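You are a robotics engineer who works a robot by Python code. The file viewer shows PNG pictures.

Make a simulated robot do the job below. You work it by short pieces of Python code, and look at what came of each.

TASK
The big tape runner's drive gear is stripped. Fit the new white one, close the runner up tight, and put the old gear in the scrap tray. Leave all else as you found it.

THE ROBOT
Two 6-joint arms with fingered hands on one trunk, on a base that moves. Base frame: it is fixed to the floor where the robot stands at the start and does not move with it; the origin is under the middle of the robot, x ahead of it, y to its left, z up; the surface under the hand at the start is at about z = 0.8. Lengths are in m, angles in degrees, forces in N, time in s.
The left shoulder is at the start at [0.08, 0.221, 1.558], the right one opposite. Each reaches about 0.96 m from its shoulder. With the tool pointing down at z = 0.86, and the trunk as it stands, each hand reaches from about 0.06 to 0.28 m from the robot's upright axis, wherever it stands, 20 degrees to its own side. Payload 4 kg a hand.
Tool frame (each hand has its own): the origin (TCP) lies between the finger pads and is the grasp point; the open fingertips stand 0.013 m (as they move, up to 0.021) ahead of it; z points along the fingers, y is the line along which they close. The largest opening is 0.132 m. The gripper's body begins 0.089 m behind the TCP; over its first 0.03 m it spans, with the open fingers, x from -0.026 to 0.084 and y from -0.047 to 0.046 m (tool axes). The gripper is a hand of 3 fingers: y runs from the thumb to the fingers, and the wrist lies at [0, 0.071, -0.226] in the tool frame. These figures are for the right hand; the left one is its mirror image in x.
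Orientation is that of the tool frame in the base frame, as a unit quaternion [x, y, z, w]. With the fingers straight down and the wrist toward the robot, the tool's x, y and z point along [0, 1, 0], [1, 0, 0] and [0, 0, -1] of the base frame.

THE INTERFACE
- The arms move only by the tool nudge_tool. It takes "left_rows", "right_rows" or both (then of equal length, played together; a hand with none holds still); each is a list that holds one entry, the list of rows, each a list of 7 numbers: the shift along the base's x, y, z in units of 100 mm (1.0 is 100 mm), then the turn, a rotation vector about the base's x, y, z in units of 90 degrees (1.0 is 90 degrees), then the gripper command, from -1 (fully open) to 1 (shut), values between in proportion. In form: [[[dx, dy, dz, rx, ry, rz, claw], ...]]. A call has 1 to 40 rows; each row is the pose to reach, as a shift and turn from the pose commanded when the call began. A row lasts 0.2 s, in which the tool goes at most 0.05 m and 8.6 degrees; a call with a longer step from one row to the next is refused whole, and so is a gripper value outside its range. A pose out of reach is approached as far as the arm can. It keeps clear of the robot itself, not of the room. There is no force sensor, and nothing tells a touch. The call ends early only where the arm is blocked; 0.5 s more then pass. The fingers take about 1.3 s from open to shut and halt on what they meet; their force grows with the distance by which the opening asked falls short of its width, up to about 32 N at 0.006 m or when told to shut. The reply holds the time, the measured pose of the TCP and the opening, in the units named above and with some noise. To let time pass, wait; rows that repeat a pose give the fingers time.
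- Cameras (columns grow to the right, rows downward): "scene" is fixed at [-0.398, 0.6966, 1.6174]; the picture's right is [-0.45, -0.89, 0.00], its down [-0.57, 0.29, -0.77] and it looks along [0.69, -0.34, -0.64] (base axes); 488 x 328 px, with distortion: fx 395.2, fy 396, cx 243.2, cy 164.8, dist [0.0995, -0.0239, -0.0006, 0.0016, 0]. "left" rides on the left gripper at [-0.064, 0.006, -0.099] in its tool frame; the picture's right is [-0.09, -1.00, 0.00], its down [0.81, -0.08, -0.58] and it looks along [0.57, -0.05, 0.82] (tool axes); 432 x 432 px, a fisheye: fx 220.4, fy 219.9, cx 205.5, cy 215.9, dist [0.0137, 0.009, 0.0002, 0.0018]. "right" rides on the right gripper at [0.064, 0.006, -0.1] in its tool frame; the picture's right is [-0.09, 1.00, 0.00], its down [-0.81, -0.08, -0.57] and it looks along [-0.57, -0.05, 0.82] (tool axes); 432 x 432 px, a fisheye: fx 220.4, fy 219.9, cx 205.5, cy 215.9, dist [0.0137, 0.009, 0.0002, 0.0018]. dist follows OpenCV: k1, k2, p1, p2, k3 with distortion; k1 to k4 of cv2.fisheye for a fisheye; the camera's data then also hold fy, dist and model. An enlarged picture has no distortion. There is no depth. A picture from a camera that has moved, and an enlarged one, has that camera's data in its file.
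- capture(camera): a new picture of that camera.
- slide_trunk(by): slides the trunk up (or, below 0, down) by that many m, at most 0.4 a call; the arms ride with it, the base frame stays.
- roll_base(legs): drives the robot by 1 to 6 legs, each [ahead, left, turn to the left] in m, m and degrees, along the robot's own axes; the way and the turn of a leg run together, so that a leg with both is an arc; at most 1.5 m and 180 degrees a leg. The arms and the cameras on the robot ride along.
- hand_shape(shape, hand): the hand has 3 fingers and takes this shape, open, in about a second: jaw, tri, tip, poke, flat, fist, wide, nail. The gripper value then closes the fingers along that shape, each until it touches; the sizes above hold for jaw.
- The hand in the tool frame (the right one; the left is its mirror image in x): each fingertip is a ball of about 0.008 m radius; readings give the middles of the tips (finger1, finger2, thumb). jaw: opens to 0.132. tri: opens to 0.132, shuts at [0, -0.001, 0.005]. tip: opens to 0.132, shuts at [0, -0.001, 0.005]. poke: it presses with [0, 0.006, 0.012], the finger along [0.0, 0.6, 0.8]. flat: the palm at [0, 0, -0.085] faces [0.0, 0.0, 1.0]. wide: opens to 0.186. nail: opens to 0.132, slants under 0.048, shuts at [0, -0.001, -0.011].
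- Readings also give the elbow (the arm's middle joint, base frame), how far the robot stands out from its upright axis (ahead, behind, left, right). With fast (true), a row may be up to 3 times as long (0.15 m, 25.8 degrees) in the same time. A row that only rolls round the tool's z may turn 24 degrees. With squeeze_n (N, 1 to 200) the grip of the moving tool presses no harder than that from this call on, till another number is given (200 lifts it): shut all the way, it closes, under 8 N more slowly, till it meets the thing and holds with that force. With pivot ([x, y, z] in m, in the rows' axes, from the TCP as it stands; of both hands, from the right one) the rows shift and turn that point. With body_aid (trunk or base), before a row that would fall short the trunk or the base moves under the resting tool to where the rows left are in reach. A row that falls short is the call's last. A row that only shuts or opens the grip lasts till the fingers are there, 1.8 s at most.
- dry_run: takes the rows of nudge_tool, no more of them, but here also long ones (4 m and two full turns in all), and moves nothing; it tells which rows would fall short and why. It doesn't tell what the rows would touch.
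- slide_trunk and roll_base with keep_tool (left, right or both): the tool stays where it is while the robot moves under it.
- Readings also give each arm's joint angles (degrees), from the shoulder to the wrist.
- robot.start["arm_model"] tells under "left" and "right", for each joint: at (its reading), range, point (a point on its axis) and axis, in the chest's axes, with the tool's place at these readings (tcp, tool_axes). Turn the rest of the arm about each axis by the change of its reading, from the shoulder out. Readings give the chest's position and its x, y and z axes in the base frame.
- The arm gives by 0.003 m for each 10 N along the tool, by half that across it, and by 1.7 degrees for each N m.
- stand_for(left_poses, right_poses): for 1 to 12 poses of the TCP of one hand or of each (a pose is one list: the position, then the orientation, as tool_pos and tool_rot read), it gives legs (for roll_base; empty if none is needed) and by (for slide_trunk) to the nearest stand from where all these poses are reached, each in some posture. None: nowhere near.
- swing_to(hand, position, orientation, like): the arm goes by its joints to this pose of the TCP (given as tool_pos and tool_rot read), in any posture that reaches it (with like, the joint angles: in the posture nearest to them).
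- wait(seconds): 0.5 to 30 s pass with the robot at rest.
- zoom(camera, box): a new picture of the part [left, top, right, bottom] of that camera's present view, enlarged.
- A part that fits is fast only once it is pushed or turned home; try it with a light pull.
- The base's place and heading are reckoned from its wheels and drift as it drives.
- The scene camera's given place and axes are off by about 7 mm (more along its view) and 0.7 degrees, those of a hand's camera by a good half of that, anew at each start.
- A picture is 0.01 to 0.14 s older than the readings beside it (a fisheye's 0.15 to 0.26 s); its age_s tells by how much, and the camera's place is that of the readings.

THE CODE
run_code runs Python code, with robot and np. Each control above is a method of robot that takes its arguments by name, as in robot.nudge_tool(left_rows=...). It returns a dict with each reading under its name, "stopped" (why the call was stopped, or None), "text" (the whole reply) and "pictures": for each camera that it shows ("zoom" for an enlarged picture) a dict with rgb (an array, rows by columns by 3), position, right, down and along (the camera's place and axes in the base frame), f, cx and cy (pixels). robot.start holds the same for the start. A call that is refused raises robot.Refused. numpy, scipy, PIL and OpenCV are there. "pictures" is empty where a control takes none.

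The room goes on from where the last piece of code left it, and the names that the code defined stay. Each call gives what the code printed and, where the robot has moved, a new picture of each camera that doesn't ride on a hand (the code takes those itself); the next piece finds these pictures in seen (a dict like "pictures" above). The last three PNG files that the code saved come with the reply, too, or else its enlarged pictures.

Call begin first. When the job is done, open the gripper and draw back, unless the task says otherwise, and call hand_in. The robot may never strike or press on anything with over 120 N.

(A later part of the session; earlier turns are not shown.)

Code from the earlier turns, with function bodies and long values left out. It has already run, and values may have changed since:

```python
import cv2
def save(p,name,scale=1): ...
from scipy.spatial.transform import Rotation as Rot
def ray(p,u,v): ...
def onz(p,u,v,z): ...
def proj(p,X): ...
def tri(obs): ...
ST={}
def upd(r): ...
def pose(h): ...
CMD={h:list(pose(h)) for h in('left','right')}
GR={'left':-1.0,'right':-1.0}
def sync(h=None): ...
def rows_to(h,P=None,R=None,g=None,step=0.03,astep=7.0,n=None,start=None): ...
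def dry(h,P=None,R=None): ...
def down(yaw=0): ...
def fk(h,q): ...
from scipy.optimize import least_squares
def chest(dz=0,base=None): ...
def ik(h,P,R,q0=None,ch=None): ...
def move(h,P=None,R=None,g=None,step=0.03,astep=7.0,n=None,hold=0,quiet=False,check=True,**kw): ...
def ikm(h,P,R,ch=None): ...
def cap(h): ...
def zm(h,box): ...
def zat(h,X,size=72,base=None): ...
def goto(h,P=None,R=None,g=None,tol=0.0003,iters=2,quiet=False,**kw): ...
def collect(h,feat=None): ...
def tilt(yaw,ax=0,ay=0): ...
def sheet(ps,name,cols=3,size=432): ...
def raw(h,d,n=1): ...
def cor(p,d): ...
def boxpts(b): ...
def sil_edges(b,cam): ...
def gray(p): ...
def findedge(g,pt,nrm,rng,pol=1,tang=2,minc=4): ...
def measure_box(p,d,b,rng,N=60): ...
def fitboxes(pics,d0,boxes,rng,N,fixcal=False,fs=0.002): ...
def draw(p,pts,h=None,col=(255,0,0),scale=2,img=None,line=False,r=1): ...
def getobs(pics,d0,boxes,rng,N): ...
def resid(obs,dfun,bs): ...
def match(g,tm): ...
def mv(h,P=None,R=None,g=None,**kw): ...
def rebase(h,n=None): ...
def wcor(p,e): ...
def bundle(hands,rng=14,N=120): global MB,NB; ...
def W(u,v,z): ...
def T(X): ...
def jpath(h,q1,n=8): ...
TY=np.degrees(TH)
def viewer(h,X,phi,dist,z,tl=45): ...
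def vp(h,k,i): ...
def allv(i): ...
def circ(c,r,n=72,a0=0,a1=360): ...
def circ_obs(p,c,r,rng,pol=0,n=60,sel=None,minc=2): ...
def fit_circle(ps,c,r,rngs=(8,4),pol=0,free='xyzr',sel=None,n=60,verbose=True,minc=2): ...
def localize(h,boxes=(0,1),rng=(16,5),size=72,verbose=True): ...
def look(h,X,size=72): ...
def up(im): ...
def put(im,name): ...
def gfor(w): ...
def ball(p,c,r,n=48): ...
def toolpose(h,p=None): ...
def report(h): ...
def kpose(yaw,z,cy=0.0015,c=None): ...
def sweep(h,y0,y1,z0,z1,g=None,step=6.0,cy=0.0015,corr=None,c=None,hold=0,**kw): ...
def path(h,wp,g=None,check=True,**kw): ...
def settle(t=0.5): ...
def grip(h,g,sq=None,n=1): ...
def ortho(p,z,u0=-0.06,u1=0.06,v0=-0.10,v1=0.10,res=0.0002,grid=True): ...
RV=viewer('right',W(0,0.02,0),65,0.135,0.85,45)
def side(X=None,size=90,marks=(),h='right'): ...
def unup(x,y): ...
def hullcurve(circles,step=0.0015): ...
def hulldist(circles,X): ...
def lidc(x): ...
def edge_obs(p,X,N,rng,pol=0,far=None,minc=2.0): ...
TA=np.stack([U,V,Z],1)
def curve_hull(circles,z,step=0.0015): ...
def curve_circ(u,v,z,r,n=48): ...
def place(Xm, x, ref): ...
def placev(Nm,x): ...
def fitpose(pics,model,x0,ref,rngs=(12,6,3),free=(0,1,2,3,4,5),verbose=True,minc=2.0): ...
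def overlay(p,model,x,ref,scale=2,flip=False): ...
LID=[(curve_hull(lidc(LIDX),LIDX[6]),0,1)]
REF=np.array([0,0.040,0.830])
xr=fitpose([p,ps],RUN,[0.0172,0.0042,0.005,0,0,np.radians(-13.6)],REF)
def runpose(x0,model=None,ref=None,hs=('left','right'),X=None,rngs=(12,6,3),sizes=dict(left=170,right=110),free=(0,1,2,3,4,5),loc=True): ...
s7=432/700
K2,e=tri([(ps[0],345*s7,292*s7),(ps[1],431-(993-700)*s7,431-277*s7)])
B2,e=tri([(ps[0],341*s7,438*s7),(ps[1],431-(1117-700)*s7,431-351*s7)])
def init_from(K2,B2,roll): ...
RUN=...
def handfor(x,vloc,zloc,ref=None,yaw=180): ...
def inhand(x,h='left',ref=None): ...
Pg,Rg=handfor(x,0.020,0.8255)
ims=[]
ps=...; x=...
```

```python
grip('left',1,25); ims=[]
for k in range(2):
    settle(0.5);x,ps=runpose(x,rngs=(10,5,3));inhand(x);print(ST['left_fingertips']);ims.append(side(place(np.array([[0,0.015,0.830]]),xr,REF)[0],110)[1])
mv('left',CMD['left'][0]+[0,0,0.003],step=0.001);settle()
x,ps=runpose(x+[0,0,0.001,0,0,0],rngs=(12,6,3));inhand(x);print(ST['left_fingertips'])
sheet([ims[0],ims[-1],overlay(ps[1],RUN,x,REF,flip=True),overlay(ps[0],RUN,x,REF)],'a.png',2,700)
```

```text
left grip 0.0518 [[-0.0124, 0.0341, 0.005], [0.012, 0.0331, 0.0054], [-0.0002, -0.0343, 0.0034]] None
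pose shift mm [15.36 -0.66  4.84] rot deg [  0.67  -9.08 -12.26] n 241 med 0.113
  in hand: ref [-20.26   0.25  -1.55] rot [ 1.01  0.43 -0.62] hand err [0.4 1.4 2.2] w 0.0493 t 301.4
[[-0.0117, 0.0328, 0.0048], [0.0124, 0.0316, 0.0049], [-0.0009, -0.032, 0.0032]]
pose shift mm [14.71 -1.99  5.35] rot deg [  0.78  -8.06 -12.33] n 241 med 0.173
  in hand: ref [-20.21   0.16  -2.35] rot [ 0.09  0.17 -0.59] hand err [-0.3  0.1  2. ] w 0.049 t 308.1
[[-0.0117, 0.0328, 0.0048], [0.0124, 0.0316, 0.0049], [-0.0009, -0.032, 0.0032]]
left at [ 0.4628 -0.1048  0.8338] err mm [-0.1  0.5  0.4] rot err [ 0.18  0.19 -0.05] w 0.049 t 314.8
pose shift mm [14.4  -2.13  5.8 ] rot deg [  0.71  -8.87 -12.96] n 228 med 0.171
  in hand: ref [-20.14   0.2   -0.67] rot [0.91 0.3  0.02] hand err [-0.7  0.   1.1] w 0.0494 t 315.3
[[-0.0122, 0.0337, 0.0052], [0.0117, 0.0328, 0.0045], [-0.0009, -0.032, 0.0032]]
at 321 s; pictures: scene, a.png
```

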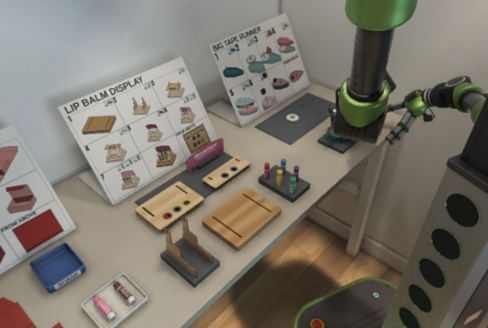

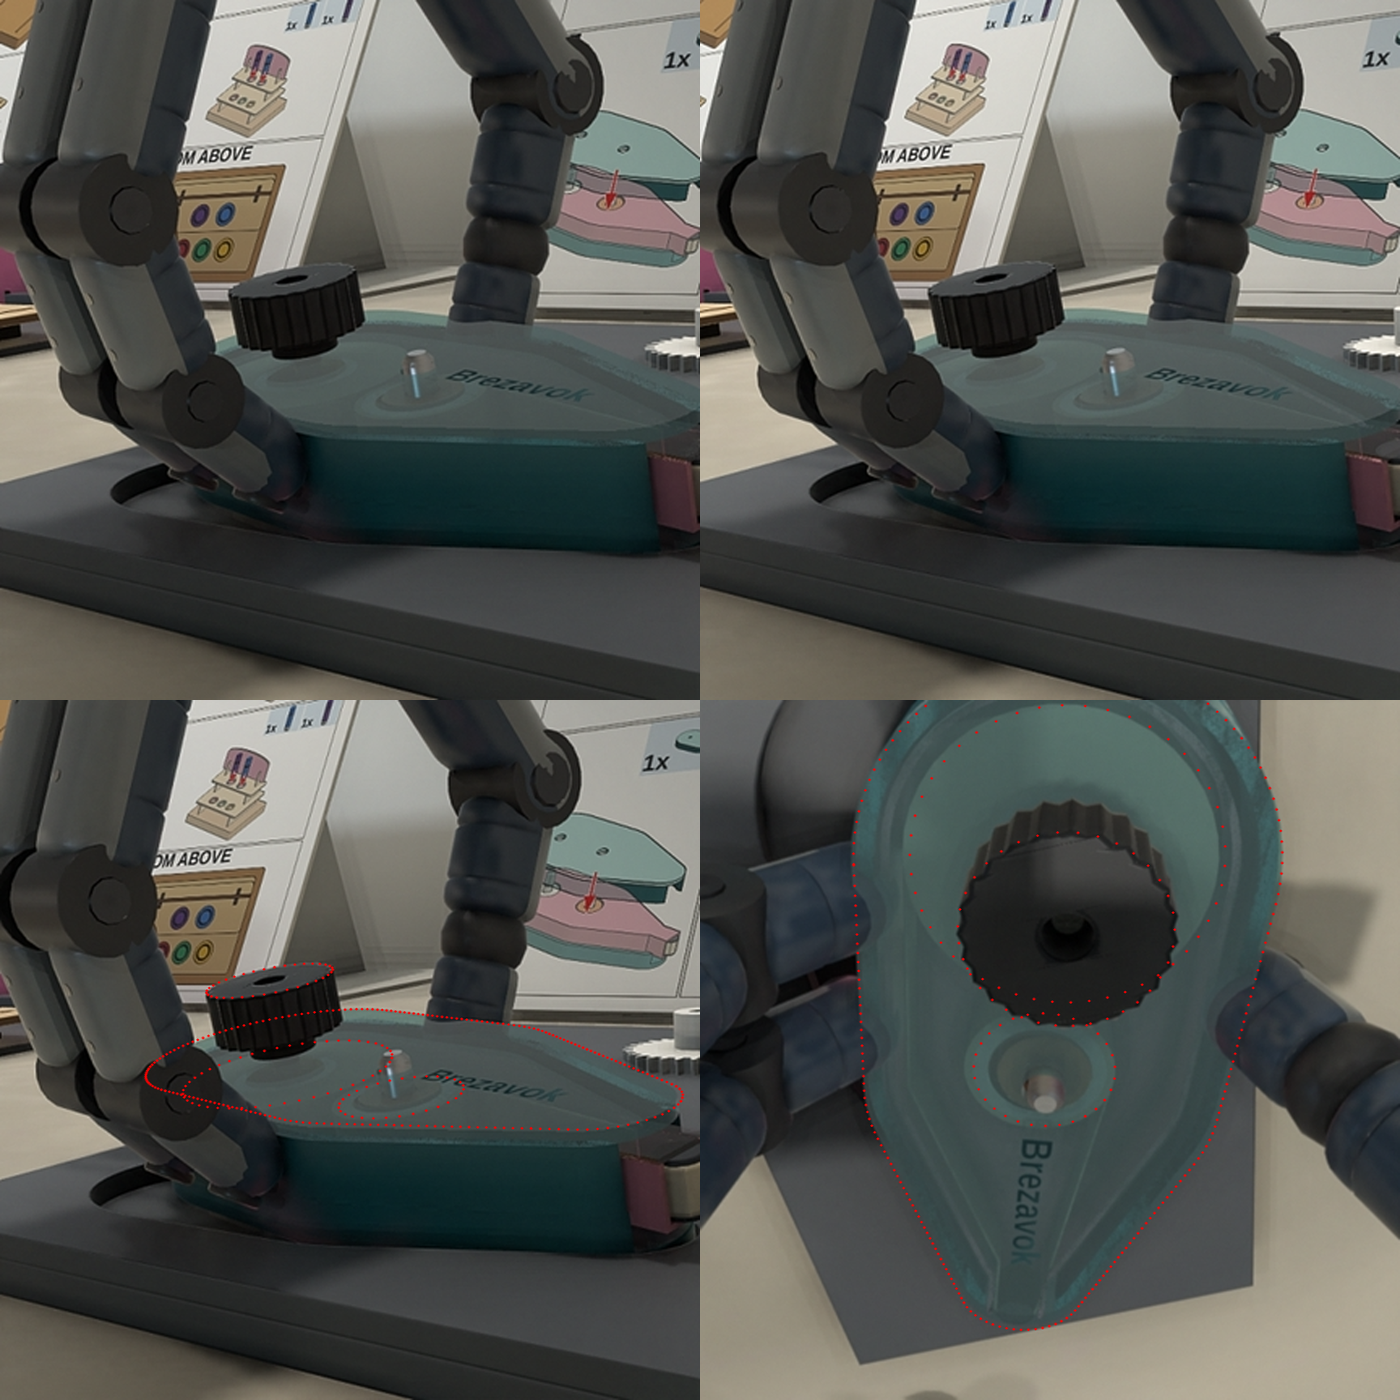

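```python
mv('left',CMD['left'][0]+[0,0,-0.005],step=0.001);settle()
x,ps=runpose(x,rngs=(12,6,3));inhand(x);print(ST['left_fingertips']);im1=overlay(ps[1],RUN,x,REF,flip=True)
dv=CMD['left'][1].apply([-1,0,0])*0.004
mv('left',CMD['left'][0]+dv,step=0.001);settle()
x,ps=runpose(x+np.r_[dv@TA*0.6,0,0,0],rngs=(16,8,4,3));inhand(x);print(ST['left_fingertips'])
sheet([im1,overlay(ps[1],RUN,x,REF,flip=True),overlay(ps[0],RUN,x,REF)],'a.png',2,700)
```

```text
left at [ 0.4626 -0.1061  0.8322] err mm [-0.3 -0.8  3.8] rot err [ 0.03  0.02 -0.06] w 0.0495 t 322.5
pose shift mm [14.37 -2.5   5.39] rot deg [  0.93  -8.2  -12.28] n 252 med 0.128
  in hand: ref [-20.8    0.15  -2.55] rot [ 0.16 -0.04 -0.65] hand err [-0.7 -1.   3.8] w 0.0499 t 323.1
[[-0.012, 0.0335, 0.0054], [0.0122, 0.032, 0.0048], [0.0001, -0.0335, 0.003]]
left at [ 0.4619 -0.1022  0.8307] err mm [-0.5 -0.9  2.2] rot err [-0.07  0.09  0.09] w 0.0498 t 324.3
pose shift mm [15.72 -2.61  5.72] rot deg [  1.02  -7.44 -15.27] n 268 med 0.144
  in hand: ref [-16.55  -1.2   -3.02] rot [-0.32  0.2   2.33] hand err [-0.6 -0.5  3.5] w 0.0496 t 324.9
[[-0.013, 0.0317, 0.0052], [0.0123, 0.0317, 0.0047], [0.0008, -0.0315, 0.002]]
at 331 s; pictures: scene, a.png
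```

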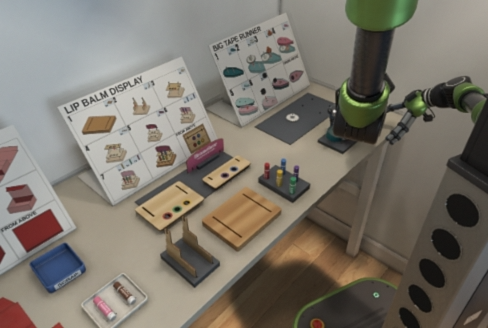

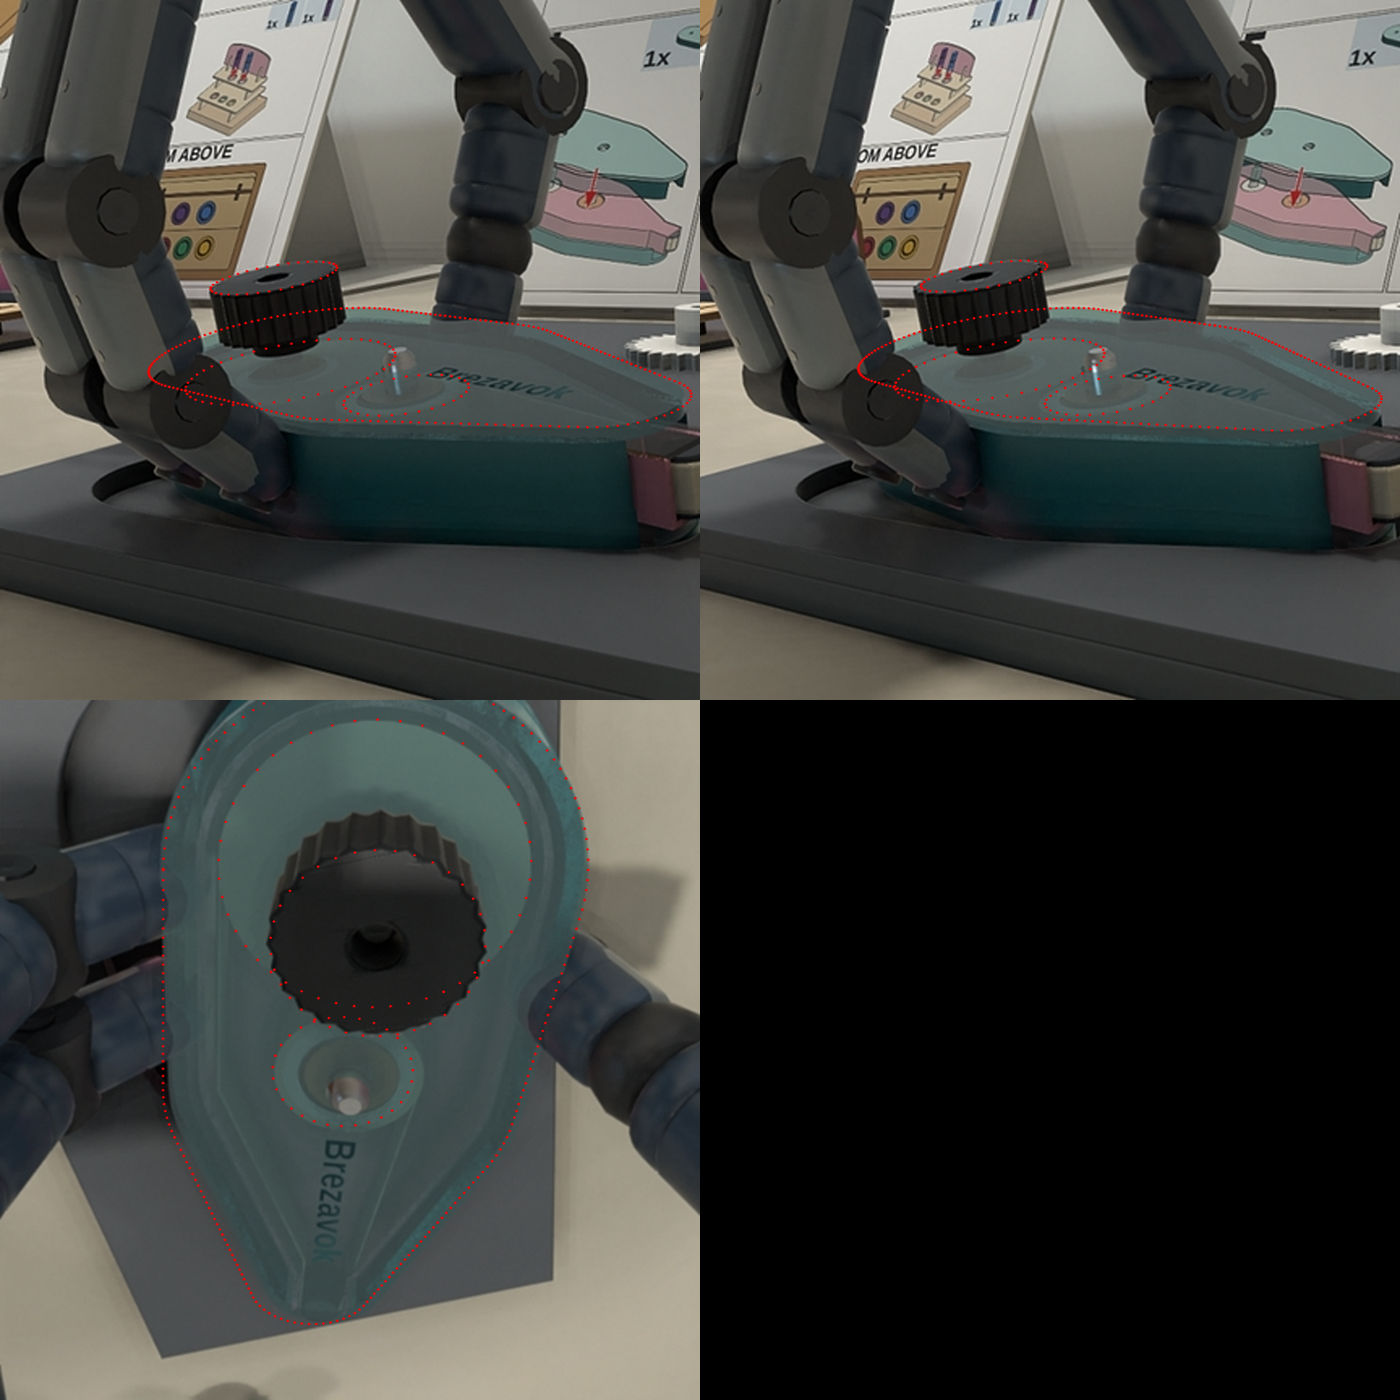

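```python
mv('left',CMD['left'][0]+[0,0,0.0015],step=0.001,quiet=True)
grip('left',1,4)
P0,R0_=CMD['left']; P1=W(0,0.0235,0.8280); R1=down(TY+180)
piv=W(0,-0.020,0.828); wp=[]; dv=(R1*R0_.inv()).as_rotvec()
for s_ in np.linspace(0,1,11)[1:]:
    wp.append((P0+(P1-P0)*s_,Rot.from_rotvec(dv*s_)*R0_))
path('left',wp);settle()
x,ps=runpose(np.array([0,0,0.001,0,0,0.]),rngs=(20,10,5,3));inhand(x);print(ST['left_fingertips'])
sheet([overlay(ps[1],RUN,x,REF,flip=True),overlay(ps[0],RUN,x,REF)],'a.png',2,700)
```

```text
left grip 0.0505 [[-0.0119, 0.0329, 0.005], [0.0119, 0.0333, 0.0049], [0.0, -0.0342, 0.0041]] None
pose shift mm [ 0.13 -1.52  3.38] rot deg [ 4.73 -3.77 -0.98] n 206 med 0.152
  in hand: ref [-14.89  -0.51  -1.86] rot [ 3.29 -4.53  1.17] hand err [-0.3  0.1  3.5] w 0.0509 t 339.2
[[-0.0116, 0.0344, 0.0053], [0.0119, 0.0352, 0.0057], [0.0, -0.0342, 0.0041]]
at 345 s; pictures: scene, a.png
```

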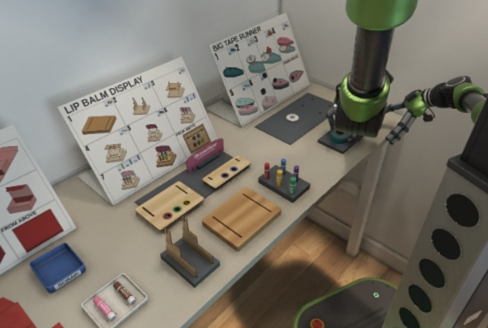

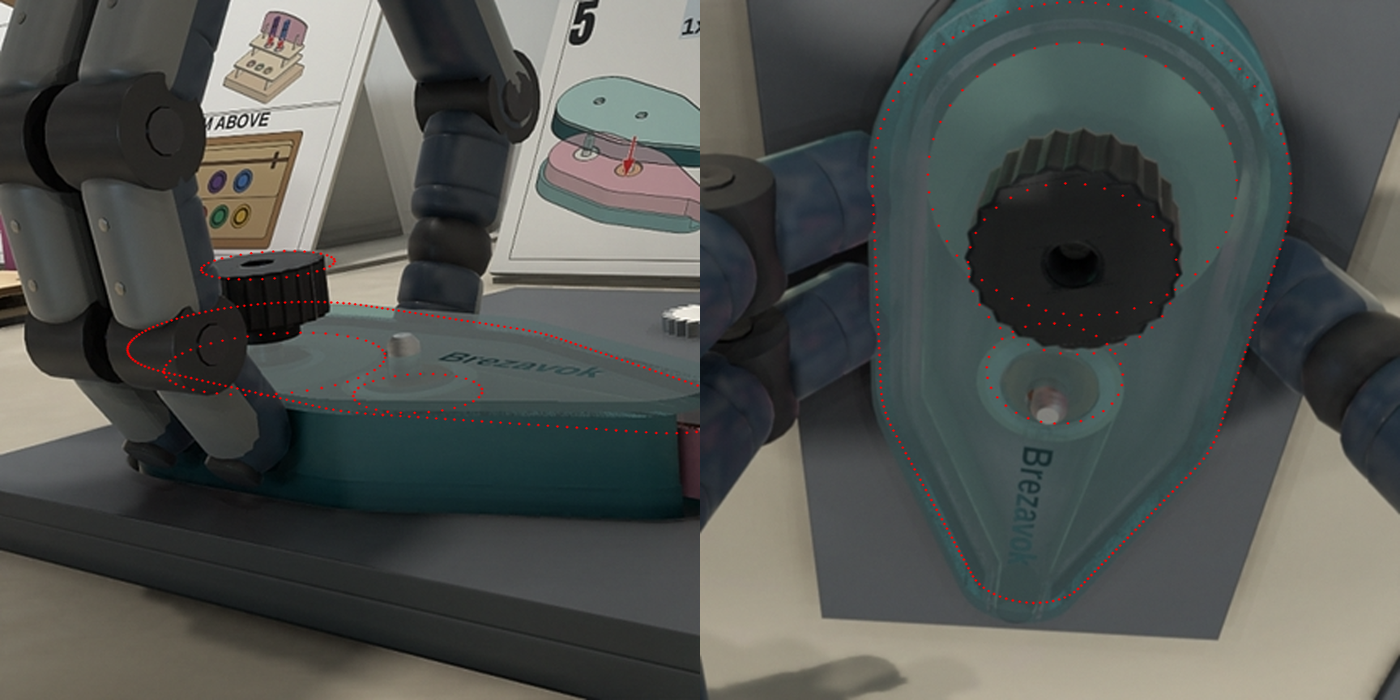

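```python
grip('left',gfor(0.072));settle(1)
localize('left',verbose=False);localize('right',verbose=False)
ps=[look('left',W(0,0.01,0.83),200),look('right',W(0,0.005,0.83),130)]
best=[]
for x0 in ([0,0,0,0,0,0],[0,-0.002,0.003,0,-0.08,0]):
    x=fitpose(ps,RUN,x0,REF,rngs=(12,6,3))
inhand(x)
sheet([overlay(ps[1],RUN,x,REF,flip=True),overlay(ps[0],RUN,x,REF)],'a.png',2,700)
```

```text
left grip 0.0711 [[-0.0121, 0.0438, 0.0046], [0.0119, 0.0444, 0.0062], [-0.0003, -0.0453, 0.0047]] None
pose shift mm [-1.07 -0.67  4.24] rot deg [ 4.4  -0.63 -0.86] n 271 med 0.195
pose shift mm [-1.2  -1.05  3.16] rot deg [ 1.27 -3.1  -1.18] n 239 med 0.105
  in hand: ref [-15.13   0.95  -4.  ] rot [ 2.95 -1.2   1.33] hand err [-0.2  0.3  1.1] w 0.0713 t 350.6
at 351 s; pictures: scene, a.png
```

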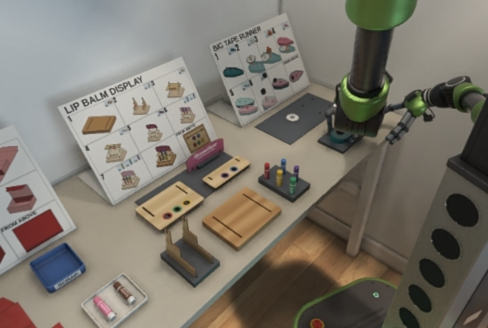

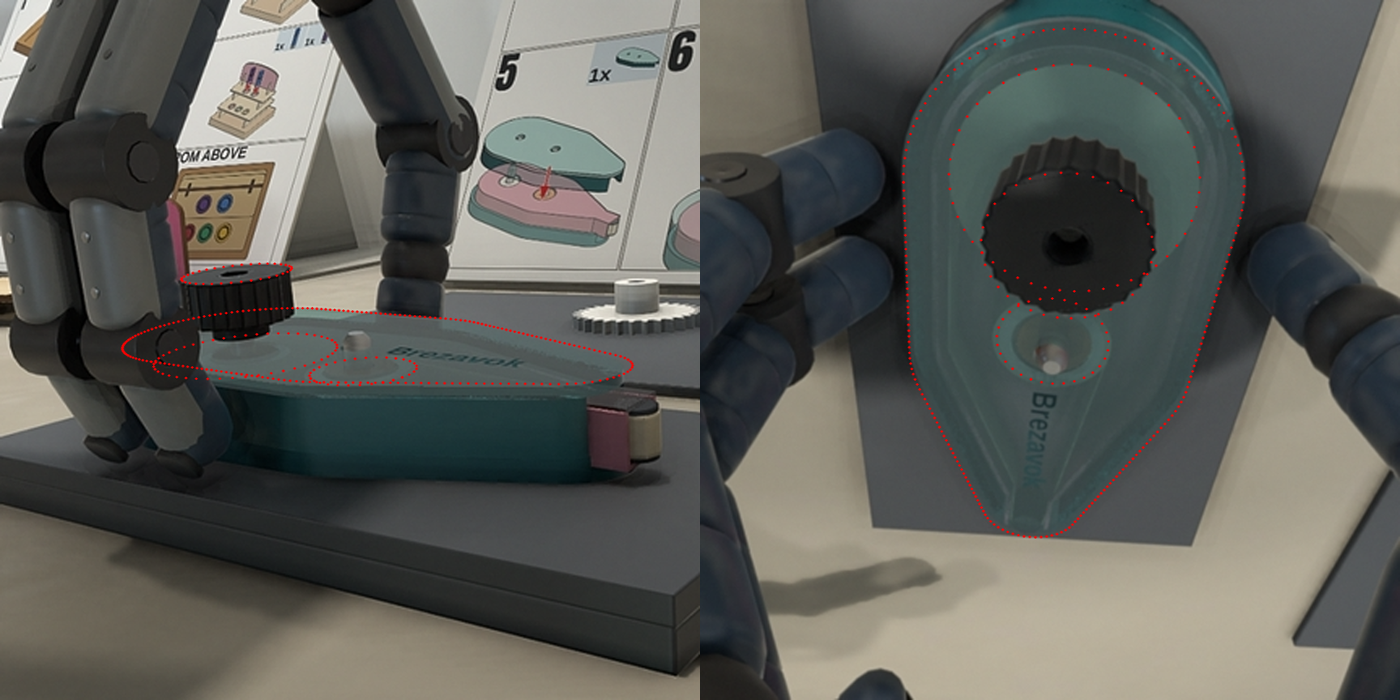

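```python
mv('left',W(0,0.0,0.885),g=gfor(0.09),step=0.01);settle(1)
localize('left');localize('right');report('left')
ps=[look('left',W(0,0.005,0.83),170),look('right',W(0,0.005,0.825),115)]
x=fitpose(ps,RUN,x,REF,rngs=(8,5,3))
put(overlay(ps[0],RUN,x,REF),'a.png');put(up(cv2.resize(ps[1]['rgb'],None,fx=2,fy=2,interpolation=cv2.INTER_CUBIC)),'b.png')
put(side(W(0,-0.05,0.82),60)[1],'c.png')
```

```text
left at [ 0.4589 -0.1261  0.8861] err mm [-0.1  0.1  1.1] rot err [ 0.12 -0.22  0.14] w 0.0888 t 352.5
loc left edges 13 e [ 0.14 -0.12  0.25  0.96 -0.61  1.01] med mrad 0.13
loc right edges 25 e [ 0.29  2.2   0.53 -2.02  0.31 -4.07] med mrad 0.17
left seen uvz [ -0.15   0.29 885.83] seen-cmd mm (uvz) [-0.15  0.29  0.83] rot [ 0.11 -0.13  0.15]
pose shift mm [-1.34 -0.38  2.92] rot deg [ 1.48 -3.77 -1.02] n 348 med 0.103
at 353 s; pictures: scene, a.png, b.png, c.png
```

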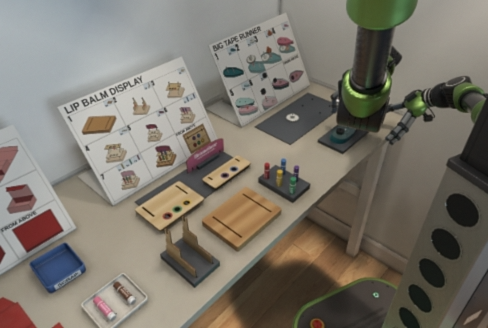

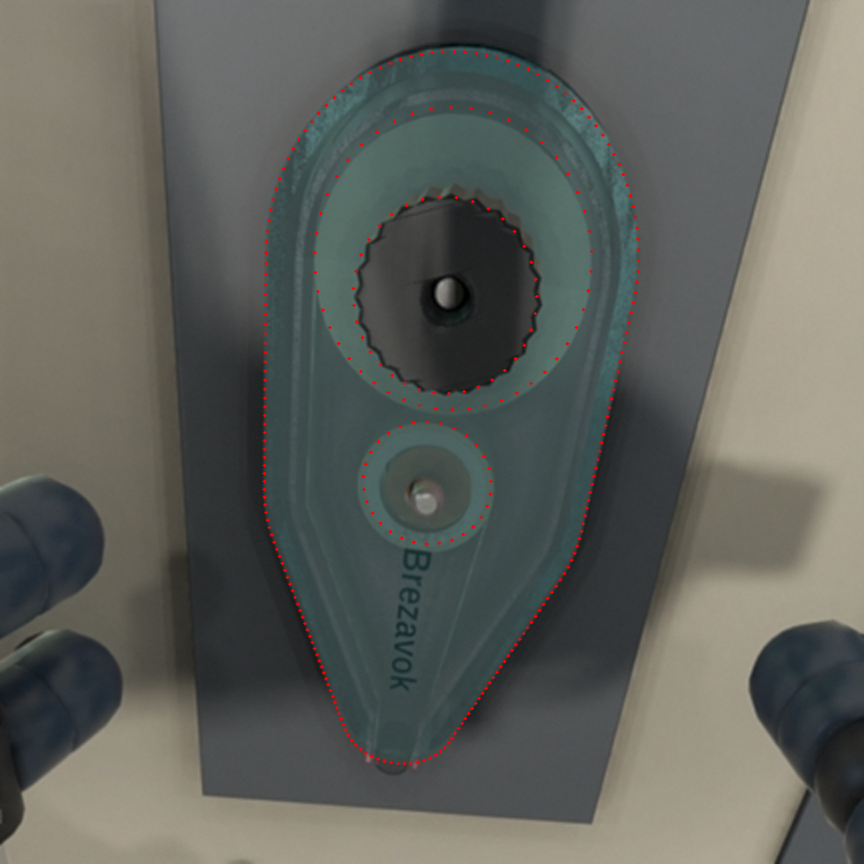

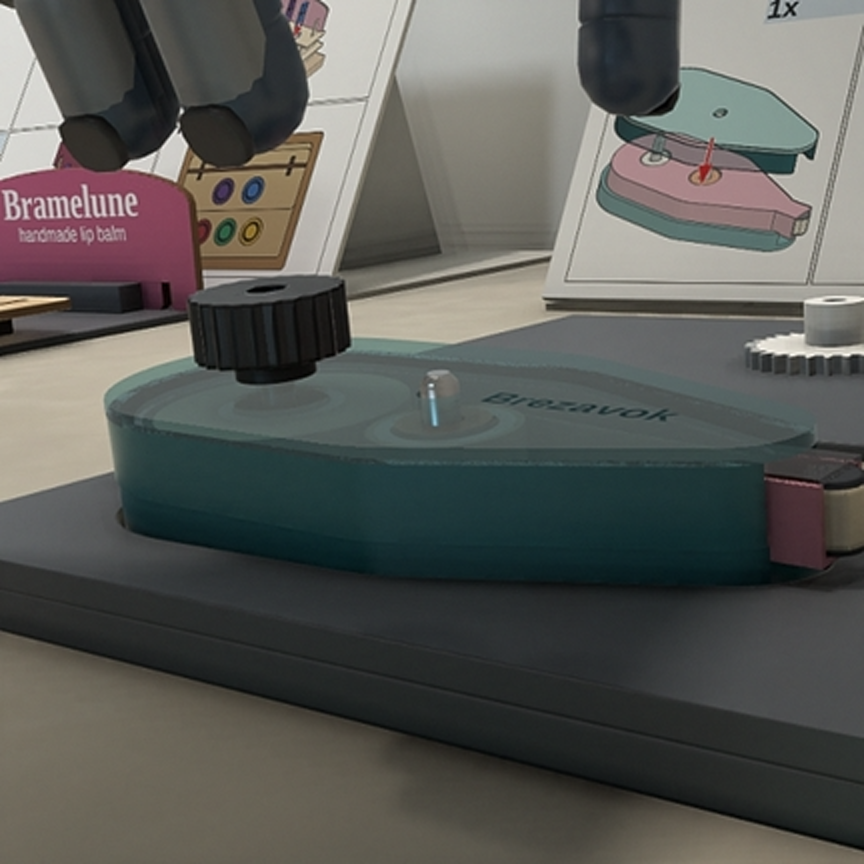

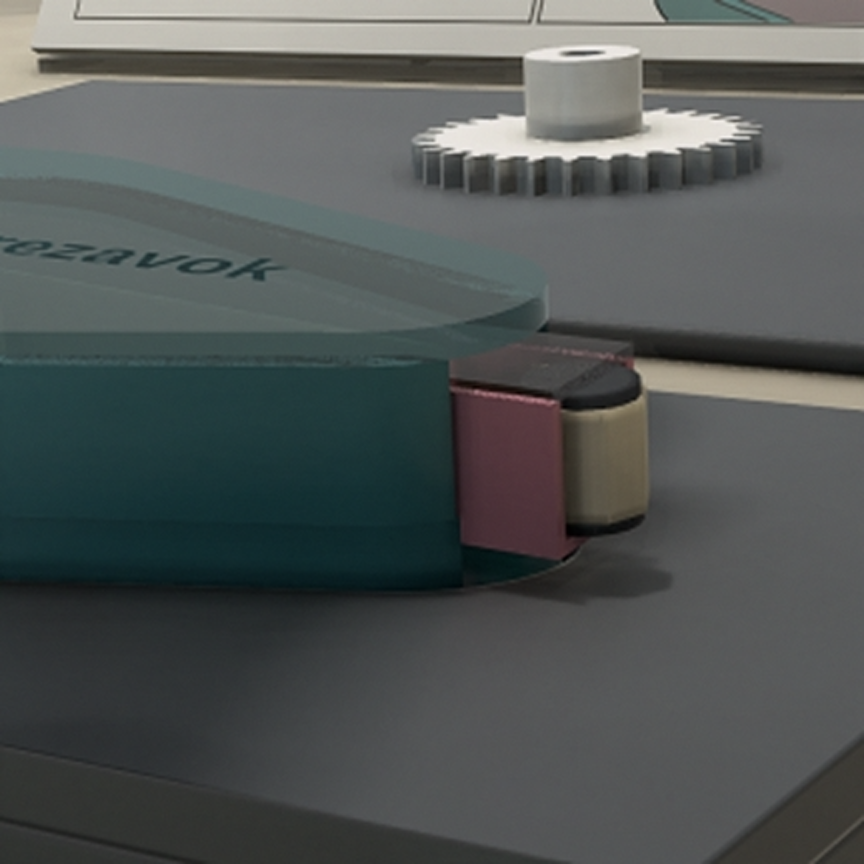

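```python
mv('left',W(-0.001,0.022,0.845),down(TY+180),g=gfor(0.072),step=0.01,quiet=True)
mv('left',W(-0.001,0.022,0.8290),step=0.005,quiet=True)
grip('left',1,4)
mv('left',W(-0.0025,0.022,0.8285),down(TY+181),n=3,quiet=True)
mv('left',W(-0.0012,0.022,0.8265),down(TY+180.5),n=3,quiet=True)
grip('left',gfor(0.072));settle(0.5)
mv('left',W(0,0.0,0.885),down(TY+180),step=0.01);settle(0.5)
localize('left');localize('right');report('left')
ps=[look('left',W(0,0.005,0.83),170),look('right',W(0,0.005,0.825),115)]
x=fitpose(ps,RUN,np.zeros(6),REF,rngs=(12,6,3))
sheet([overlay(ps[1],RUN,x,REF,flip=True),overlay(ps[0],RUN,x,REF)],'a.png',2,700)
```

```text
left grip 0.0484 [[-0.0116, 0.0323, 0.0058], [0.0116, 0.0332, 0.0056], [0.0005, -0.0356, 0.0051]] None
left grip 0.0711 [[-0.012, 0.044, 0.0055], [0.0117, 0.0441, 0.0036], [0.0005, -0.0454, 0.0047]] None
left at [ 0.4586 -0.1255  0.8859] err mm [-0.4  0.7  0.9] rot err [ 0.25 -0.04  0.04] w 0.0717 t 363.3
loc left edges 13 e [-0.05  0.06  0.74  0.01 -1.19  0.98] med mrad 0.14
loc right edges 25 e [ 0.23  2.15  0.61 -1.79  0.32 -4.01] med mrad 0.19
left seen uvz [ -0.39  -0.68 885.91] seen-cmd mm (uvz) [-0.39 -0.68  0.91] rot [0.22 0.09 0.03]
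pose shift mm [ 0.42 -0.39 -1.06] rot deg [-0.07  4.48  0.23] n 352 med 0.219
at 364 s; pictures: scene, a.png
```

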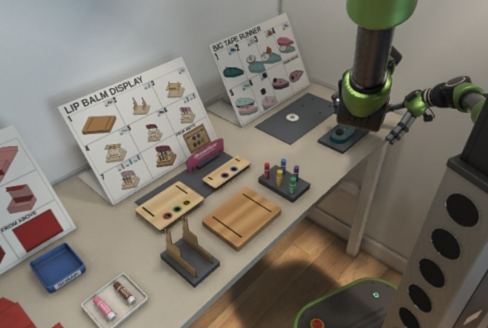

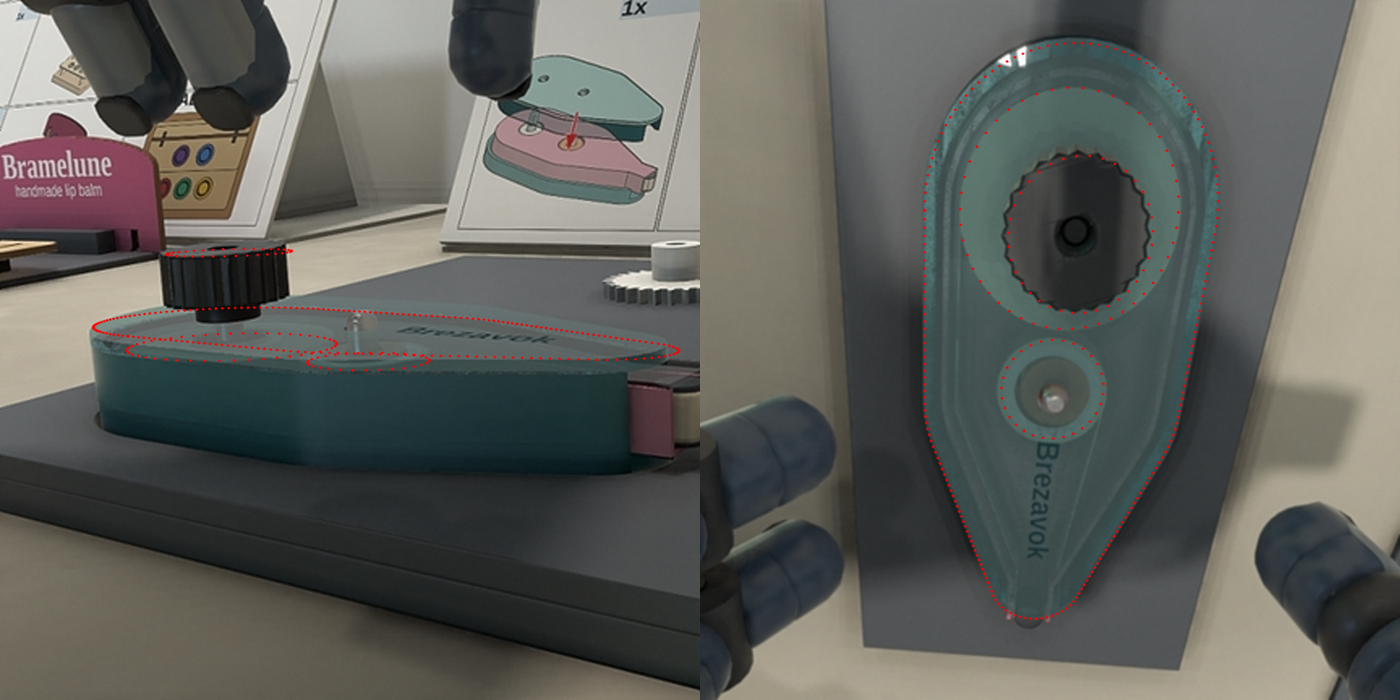

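```python
x=fitpose(ps[:1],RUN,np.zeros(6),REF,rngs=(6,3),free=(0,1,5))
x=fitpose(ps,RUN,x,REF,rngs=(3,3))
sheet([overlay(ps[1],RUN,x,REF,flip=True),overlay(ps[0],RUN,x,REF)],'a.png',2,700)
xrun=x.copy()
```

```text
pose shift mm [0.17 0.19 0.  ] rot deg [0.   0.   0.03] n 249 med 0.129
pose shift mm [ 0.18  0.16 -0.19] rot deg [-0.    0.07  0.04] n 386 med 0.086
at 364 s; pictures: a.png
```

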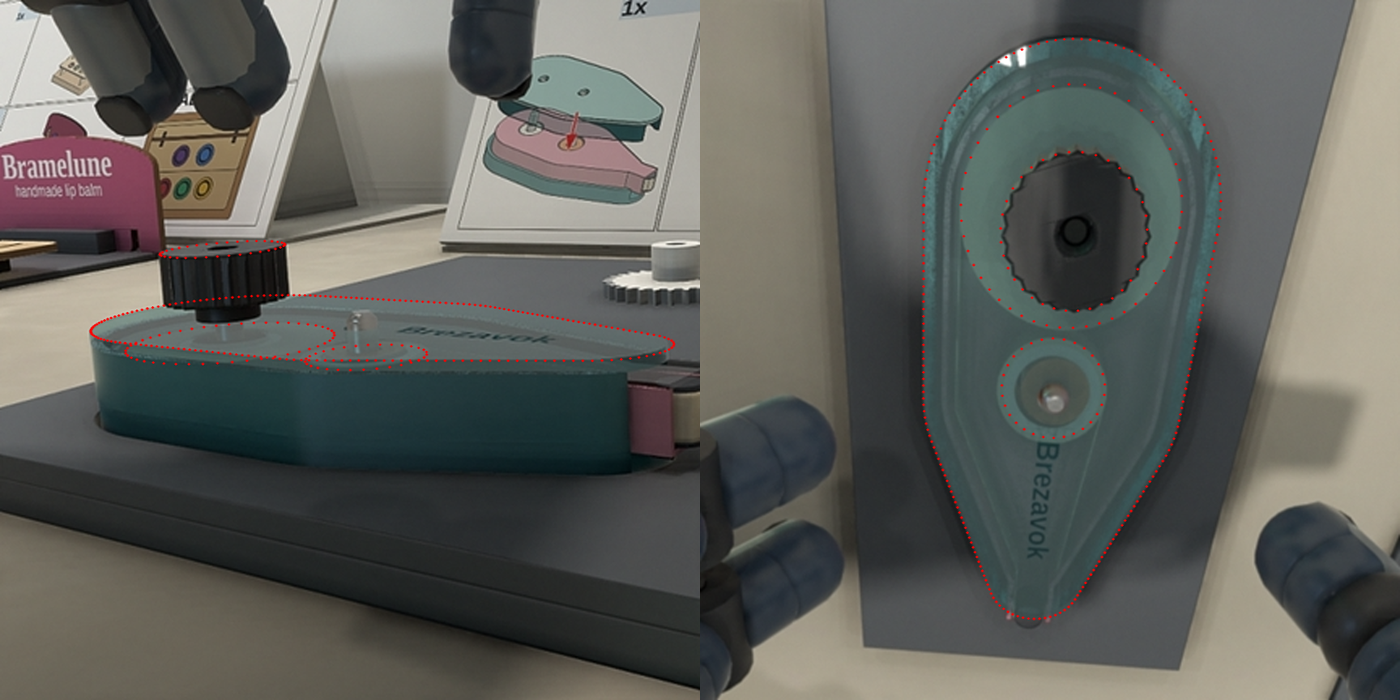

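```python
def boxfor(h,X,size):
    b=cor(cap(h),h);u,v=proj(b,X)[0]; return [u-size/2,v-size/2,u+size/2,v+size/2]
def film(h,box,n,dt=0):
    out=[]
    for i in range(n):
        r=robot.zoom(camera=h,box=[float(b) for b in box]); out.append((r.get('taken'),r['pictures']['zoom']))
        if dt: upd(robot.wait(seconds=dt))
    return out
mv('left',W(0,0.020,0.845),down(TY+180),g=gfor(0.072),step=0.01,quiet=True)
mv('left',W(0,0.020,0.8280),step=0.005,quiet=True)
bx=boxfor('right',W(0,0.02,0.828),90)
f0=film('right',bx,1)
grip('left',1,200);settle(0.5)
f1=film('right',bx,1)
mv('left',CMD['left'][0]+[0,0,0.005],n=1,check=False)
f2=film('right',bx,4); settle(1); f2+=film('right',bx,1); print(ST['left_grip_width'],ST['left_fingertips'])
mv('left',CMD['left'][0]+[0,0,-0.004],n=1,check=False)
grip('left',gfor(0.072));settle(0.5)
F=f0+f1+f2+film('right',bx,1)
print([t for t,_ in F])
sheet([up(p) for t,p in F],'a.png',3,432)
```

```text
left grip 0.0494 [[-0.012, 0.0332, 0.005], [0.0113, 0.0327, 0.0041], [0.0007, -0.0329, 0.0034]] None
left at [ 0.4521 -0.1068  0.8327] err mm [ 0.1  0.7 -0.3] rot err [0.32 0.06 0.04] w 0.0498 t 369.3
0.0493 [[-0.012, 0.0335, 0.0057], [0.0116, 0.0322, 0.0047], [0.0005, -0.0303, 0.0015]]
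left at [ 0.4531 -0.1067  0.8303] err mm [1.1 0.8 1.3] rot err [ 0.25 -0.04 -0.02] w 0.0487 t 371.3
left grip 0.0714 [[-0.0125, 0.0442, 0.0053], [0.0117, 0.0439, 0.0052], [0.0008, -0.0452, 0.0035]] None
[None, None, None, None, None, None, None, None]
at 373 s; pictures: scene, a.png
```

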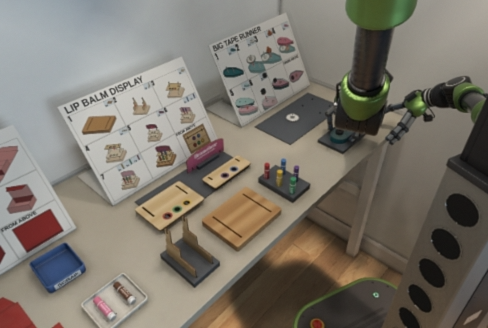

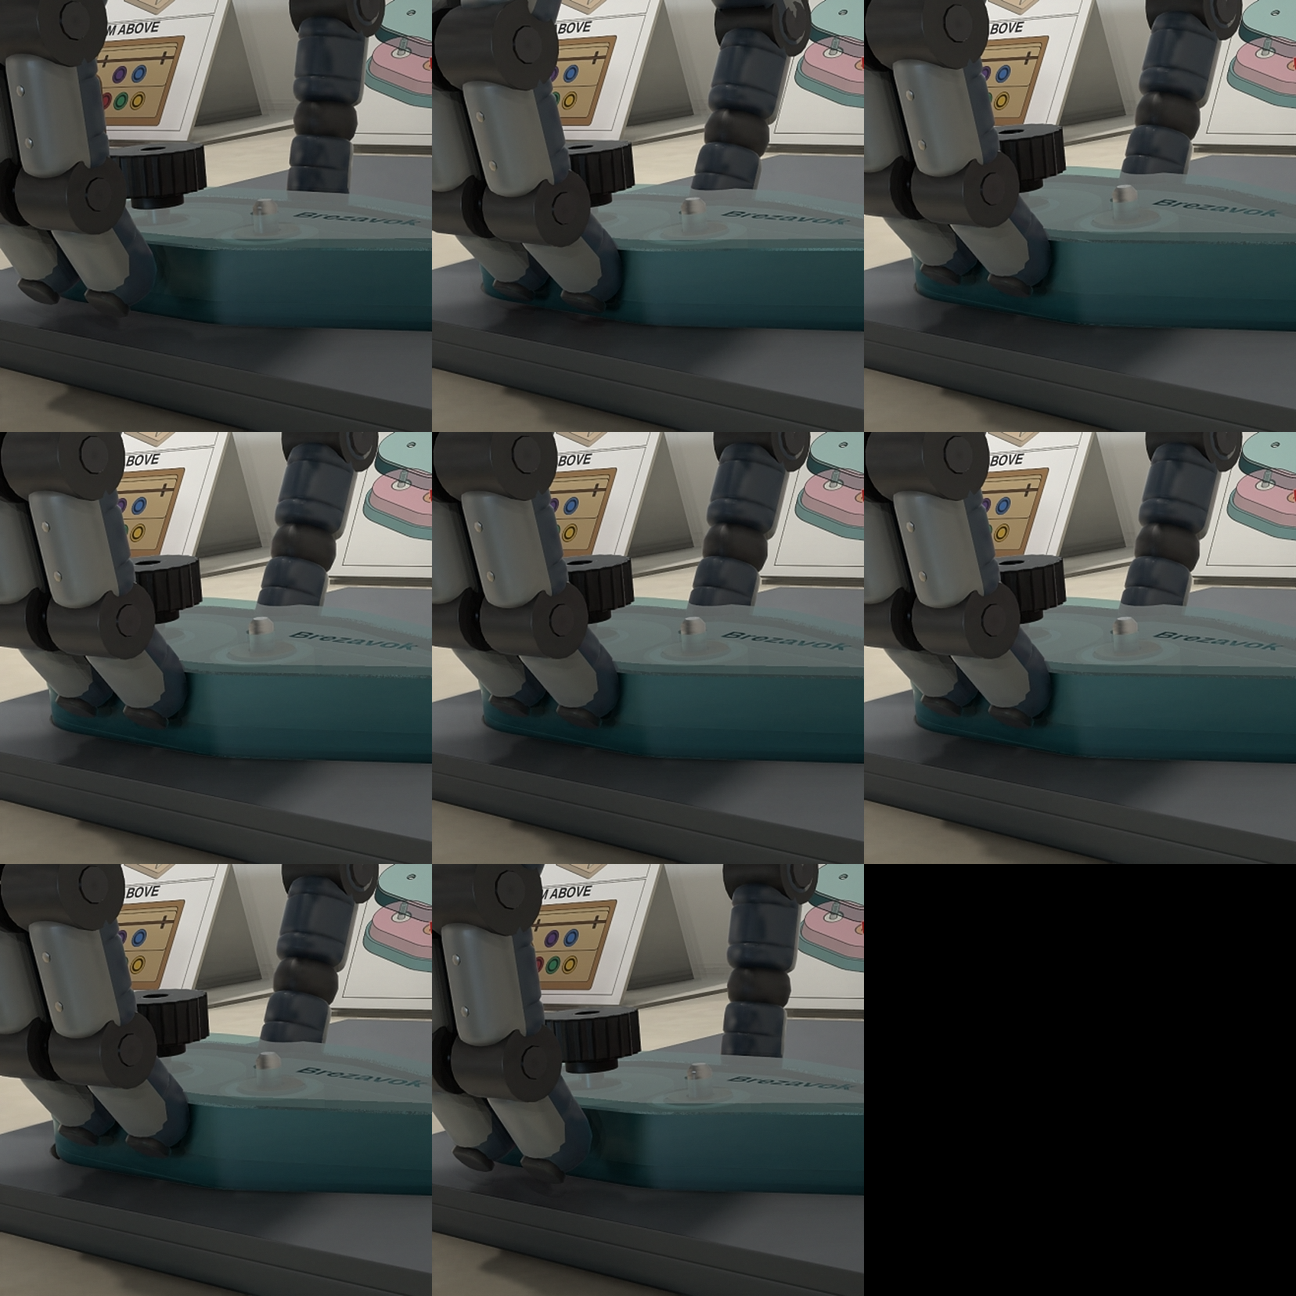

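```python
mv('left',W(0,0.06,0.90),g=gfor(0.09),step=0.012);settle()
localize('left');localize('right')
ps=[look('left',W(0,0.005,0.83),150),look('right',W(0,0.005,0.825),115)]
x=fitpose(ps[:1],RUN,np.zeros(6),REF,rngs=(6,3),free=(0,1,5));x=fitpose(ps,RUN,x,REF,rngs=(3,3))
mv('right',RV[0]+[0,0,0.03])
ims=[]
for sh in ('poke','jaw'):
    r=upd(robot.hand_shape(shape=sh,hand='right'));GR['right']=-1;settle();print(sh,ST['right_fingertips'],ST['right_grip_width'])
    if sh=='poke':
        ims+=[up(cap('right')),look('left',CMD['right'][0],150),zm('scene',[350,80,450,180])]
        grip('right',1);settle();ims+=[up(cap('right')),look('left',CMD['right'][0],150),zm('scene',[350,80,450,180])]
sheet(ims,'a.png',3,450)
```

```text
left at [ 0.4362 -0.0693  0.9001] err mm [-1.7  0.7  0.1] rot err [ 0.25 -0.04 -0.02] w 0.0881 t 374.7
loc left edges 17 e [-0.26 -0.53  0.52 -0.04 -0.9   1.03] med mrad 0.11
loc right edges 22 e [ 1.41  0.32  0.48 -0.78  1.07  0.09] med mrad 0.13
pose shift mm [-0.15 -0.51  0.  ] rot deg [0. 0. 1.] n 173 med 0.245
pose shift mm [-0.17 -0.57 -0.32] rot deg [ 0.05 -0.4   0.88] n 312 med 0.165
right at [ 0.3936 -0.2292  0.8799] err mm [-1.3  0.6 -0.1] rot err [-0.2  -0.05  0.02] w 0.1309 t 376.0
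poke [[0.0117, 0.0125, -0.0218], [-0.0125, 0.0136, -0.0206], [0.0003, 0.0259, -0.0141]] 0.0
right grip 0.0 [[0.0117, 0.0125, -0.0218], [-0.0125, 0.0136, -0.0206], [0.0003, 0.0259, -0.0141]] None
jaw [[0.0117, 0.074, 0.0055], [-0.0121, 0.0734, 0.0045], [0.0007, -0.074, 0.004]] 0.1318
at 380 s; pictures: scene, a.png
```

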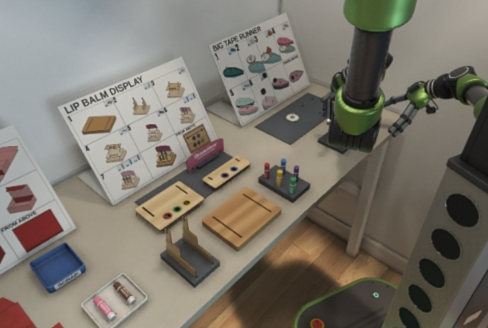

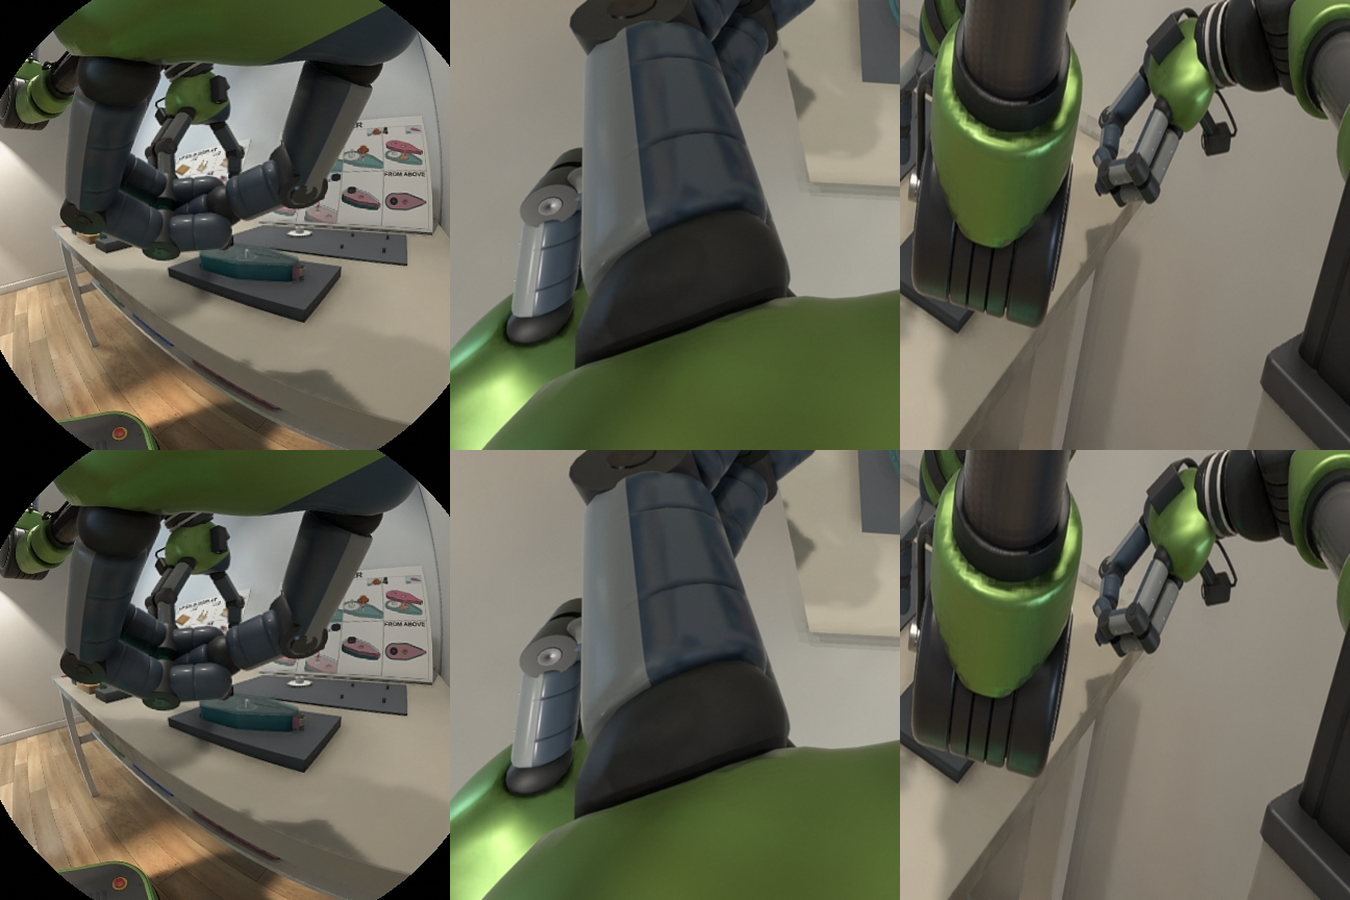

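```python
def holdpose(z,phi=95,tl=38,roll=11,uv=(0.0,-0.028),w=0.09):
    R=tilt(phi+90,0,-tl); a=np.array([np.cos(np.radians(phi)),np.sin(np.radians(phi)),0])
    R=Rot.from_rotvec(a*np.radians(roll))*R
    th=np.array([0,-(w/2+0.009),0.004])
    return W(uv[0],uv[1],z)-R.apply(th),R
for roll in (11,-11):
    P,R=holdpose(0.84,roll=roll); q,e=ik('right',P,R,[20,-10,0,90,60,-60,130]); c,A=chest(); pts=fk('right',q)[2]
    print(roll,q.round(0),round(e,3),'tips',T(P+R.apply([[0.012,0.053,0.005],[-0.012,0.053,0.005],[0,-0.054,0.004]])),'cam',T(P+R.apply([0.064,0.006,-0.1])),'wrist',T(c+A@pts[5]))
q=ST['left_joint angles']
for yaw in (-205,-195,-160,-120,-90,-70):
    q,e=ik('left',*kpose(yaw,0.846),q); c,A=chest(); pts=fk('left',q)[2];print(yaw,q.round(0),round(e,3),'wrist',T(c+A@pts[5]))
```

```text
11 [ 14.  -7.   0.  91.  42. -66. 167.] 0.0 tips [[-0.105  -0.0078  0.8524]
 [-0.0972  0.0097  0.8669]
 [ 0.     -0.028   0.84  ]] cam [-0.0798 -0.1245  0.8932] wrist [-0.1228 -0.1404  1.0413]
-11 [ 19. -15.   0.  90.  66. -53. 135.] 0.0 tips [[-0.102  -0.0086  0.8116]
 [-0.0996  0.0104  0.8261]
 [ 0.     -0.028   0.84  ]] cam [-0.0954 -0.1202  0.8703] wrist [-0.1893 -0.1217  0.9938]
-205 [ -42.    6.    0.   82.  -14.  -50. -157.] 0.0 wrist [-0.0484  0.0895  1.0715]
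-195 [ -44.    6.    0.   81.  -23.  -54. -143.] 0.0 wrist [-0.0562  0.0804  1.0715]
-160 [ -48.   11.    0.   75.  -38.  -73. -105.] 0.0 wrist [-0.0692  0.0408  1.0715]
-120 [-48.  20.   0.  63. -38. -96. -72.] 0.0 wrist [-0.0535 -0.0038  1.0715]
-90 [ -46.   26.    0.   53.  -28. -108.  -46.] 0.0 wrist [-0.0245 -0.0247  1.0715]
-70 [ -44.   29.    0.   48.  -18. -113.  -28.] 0.0 wrist [-0.0008 -0.0292  1.0715]
at 380 s; pictures: none, as the robot has not moved
```

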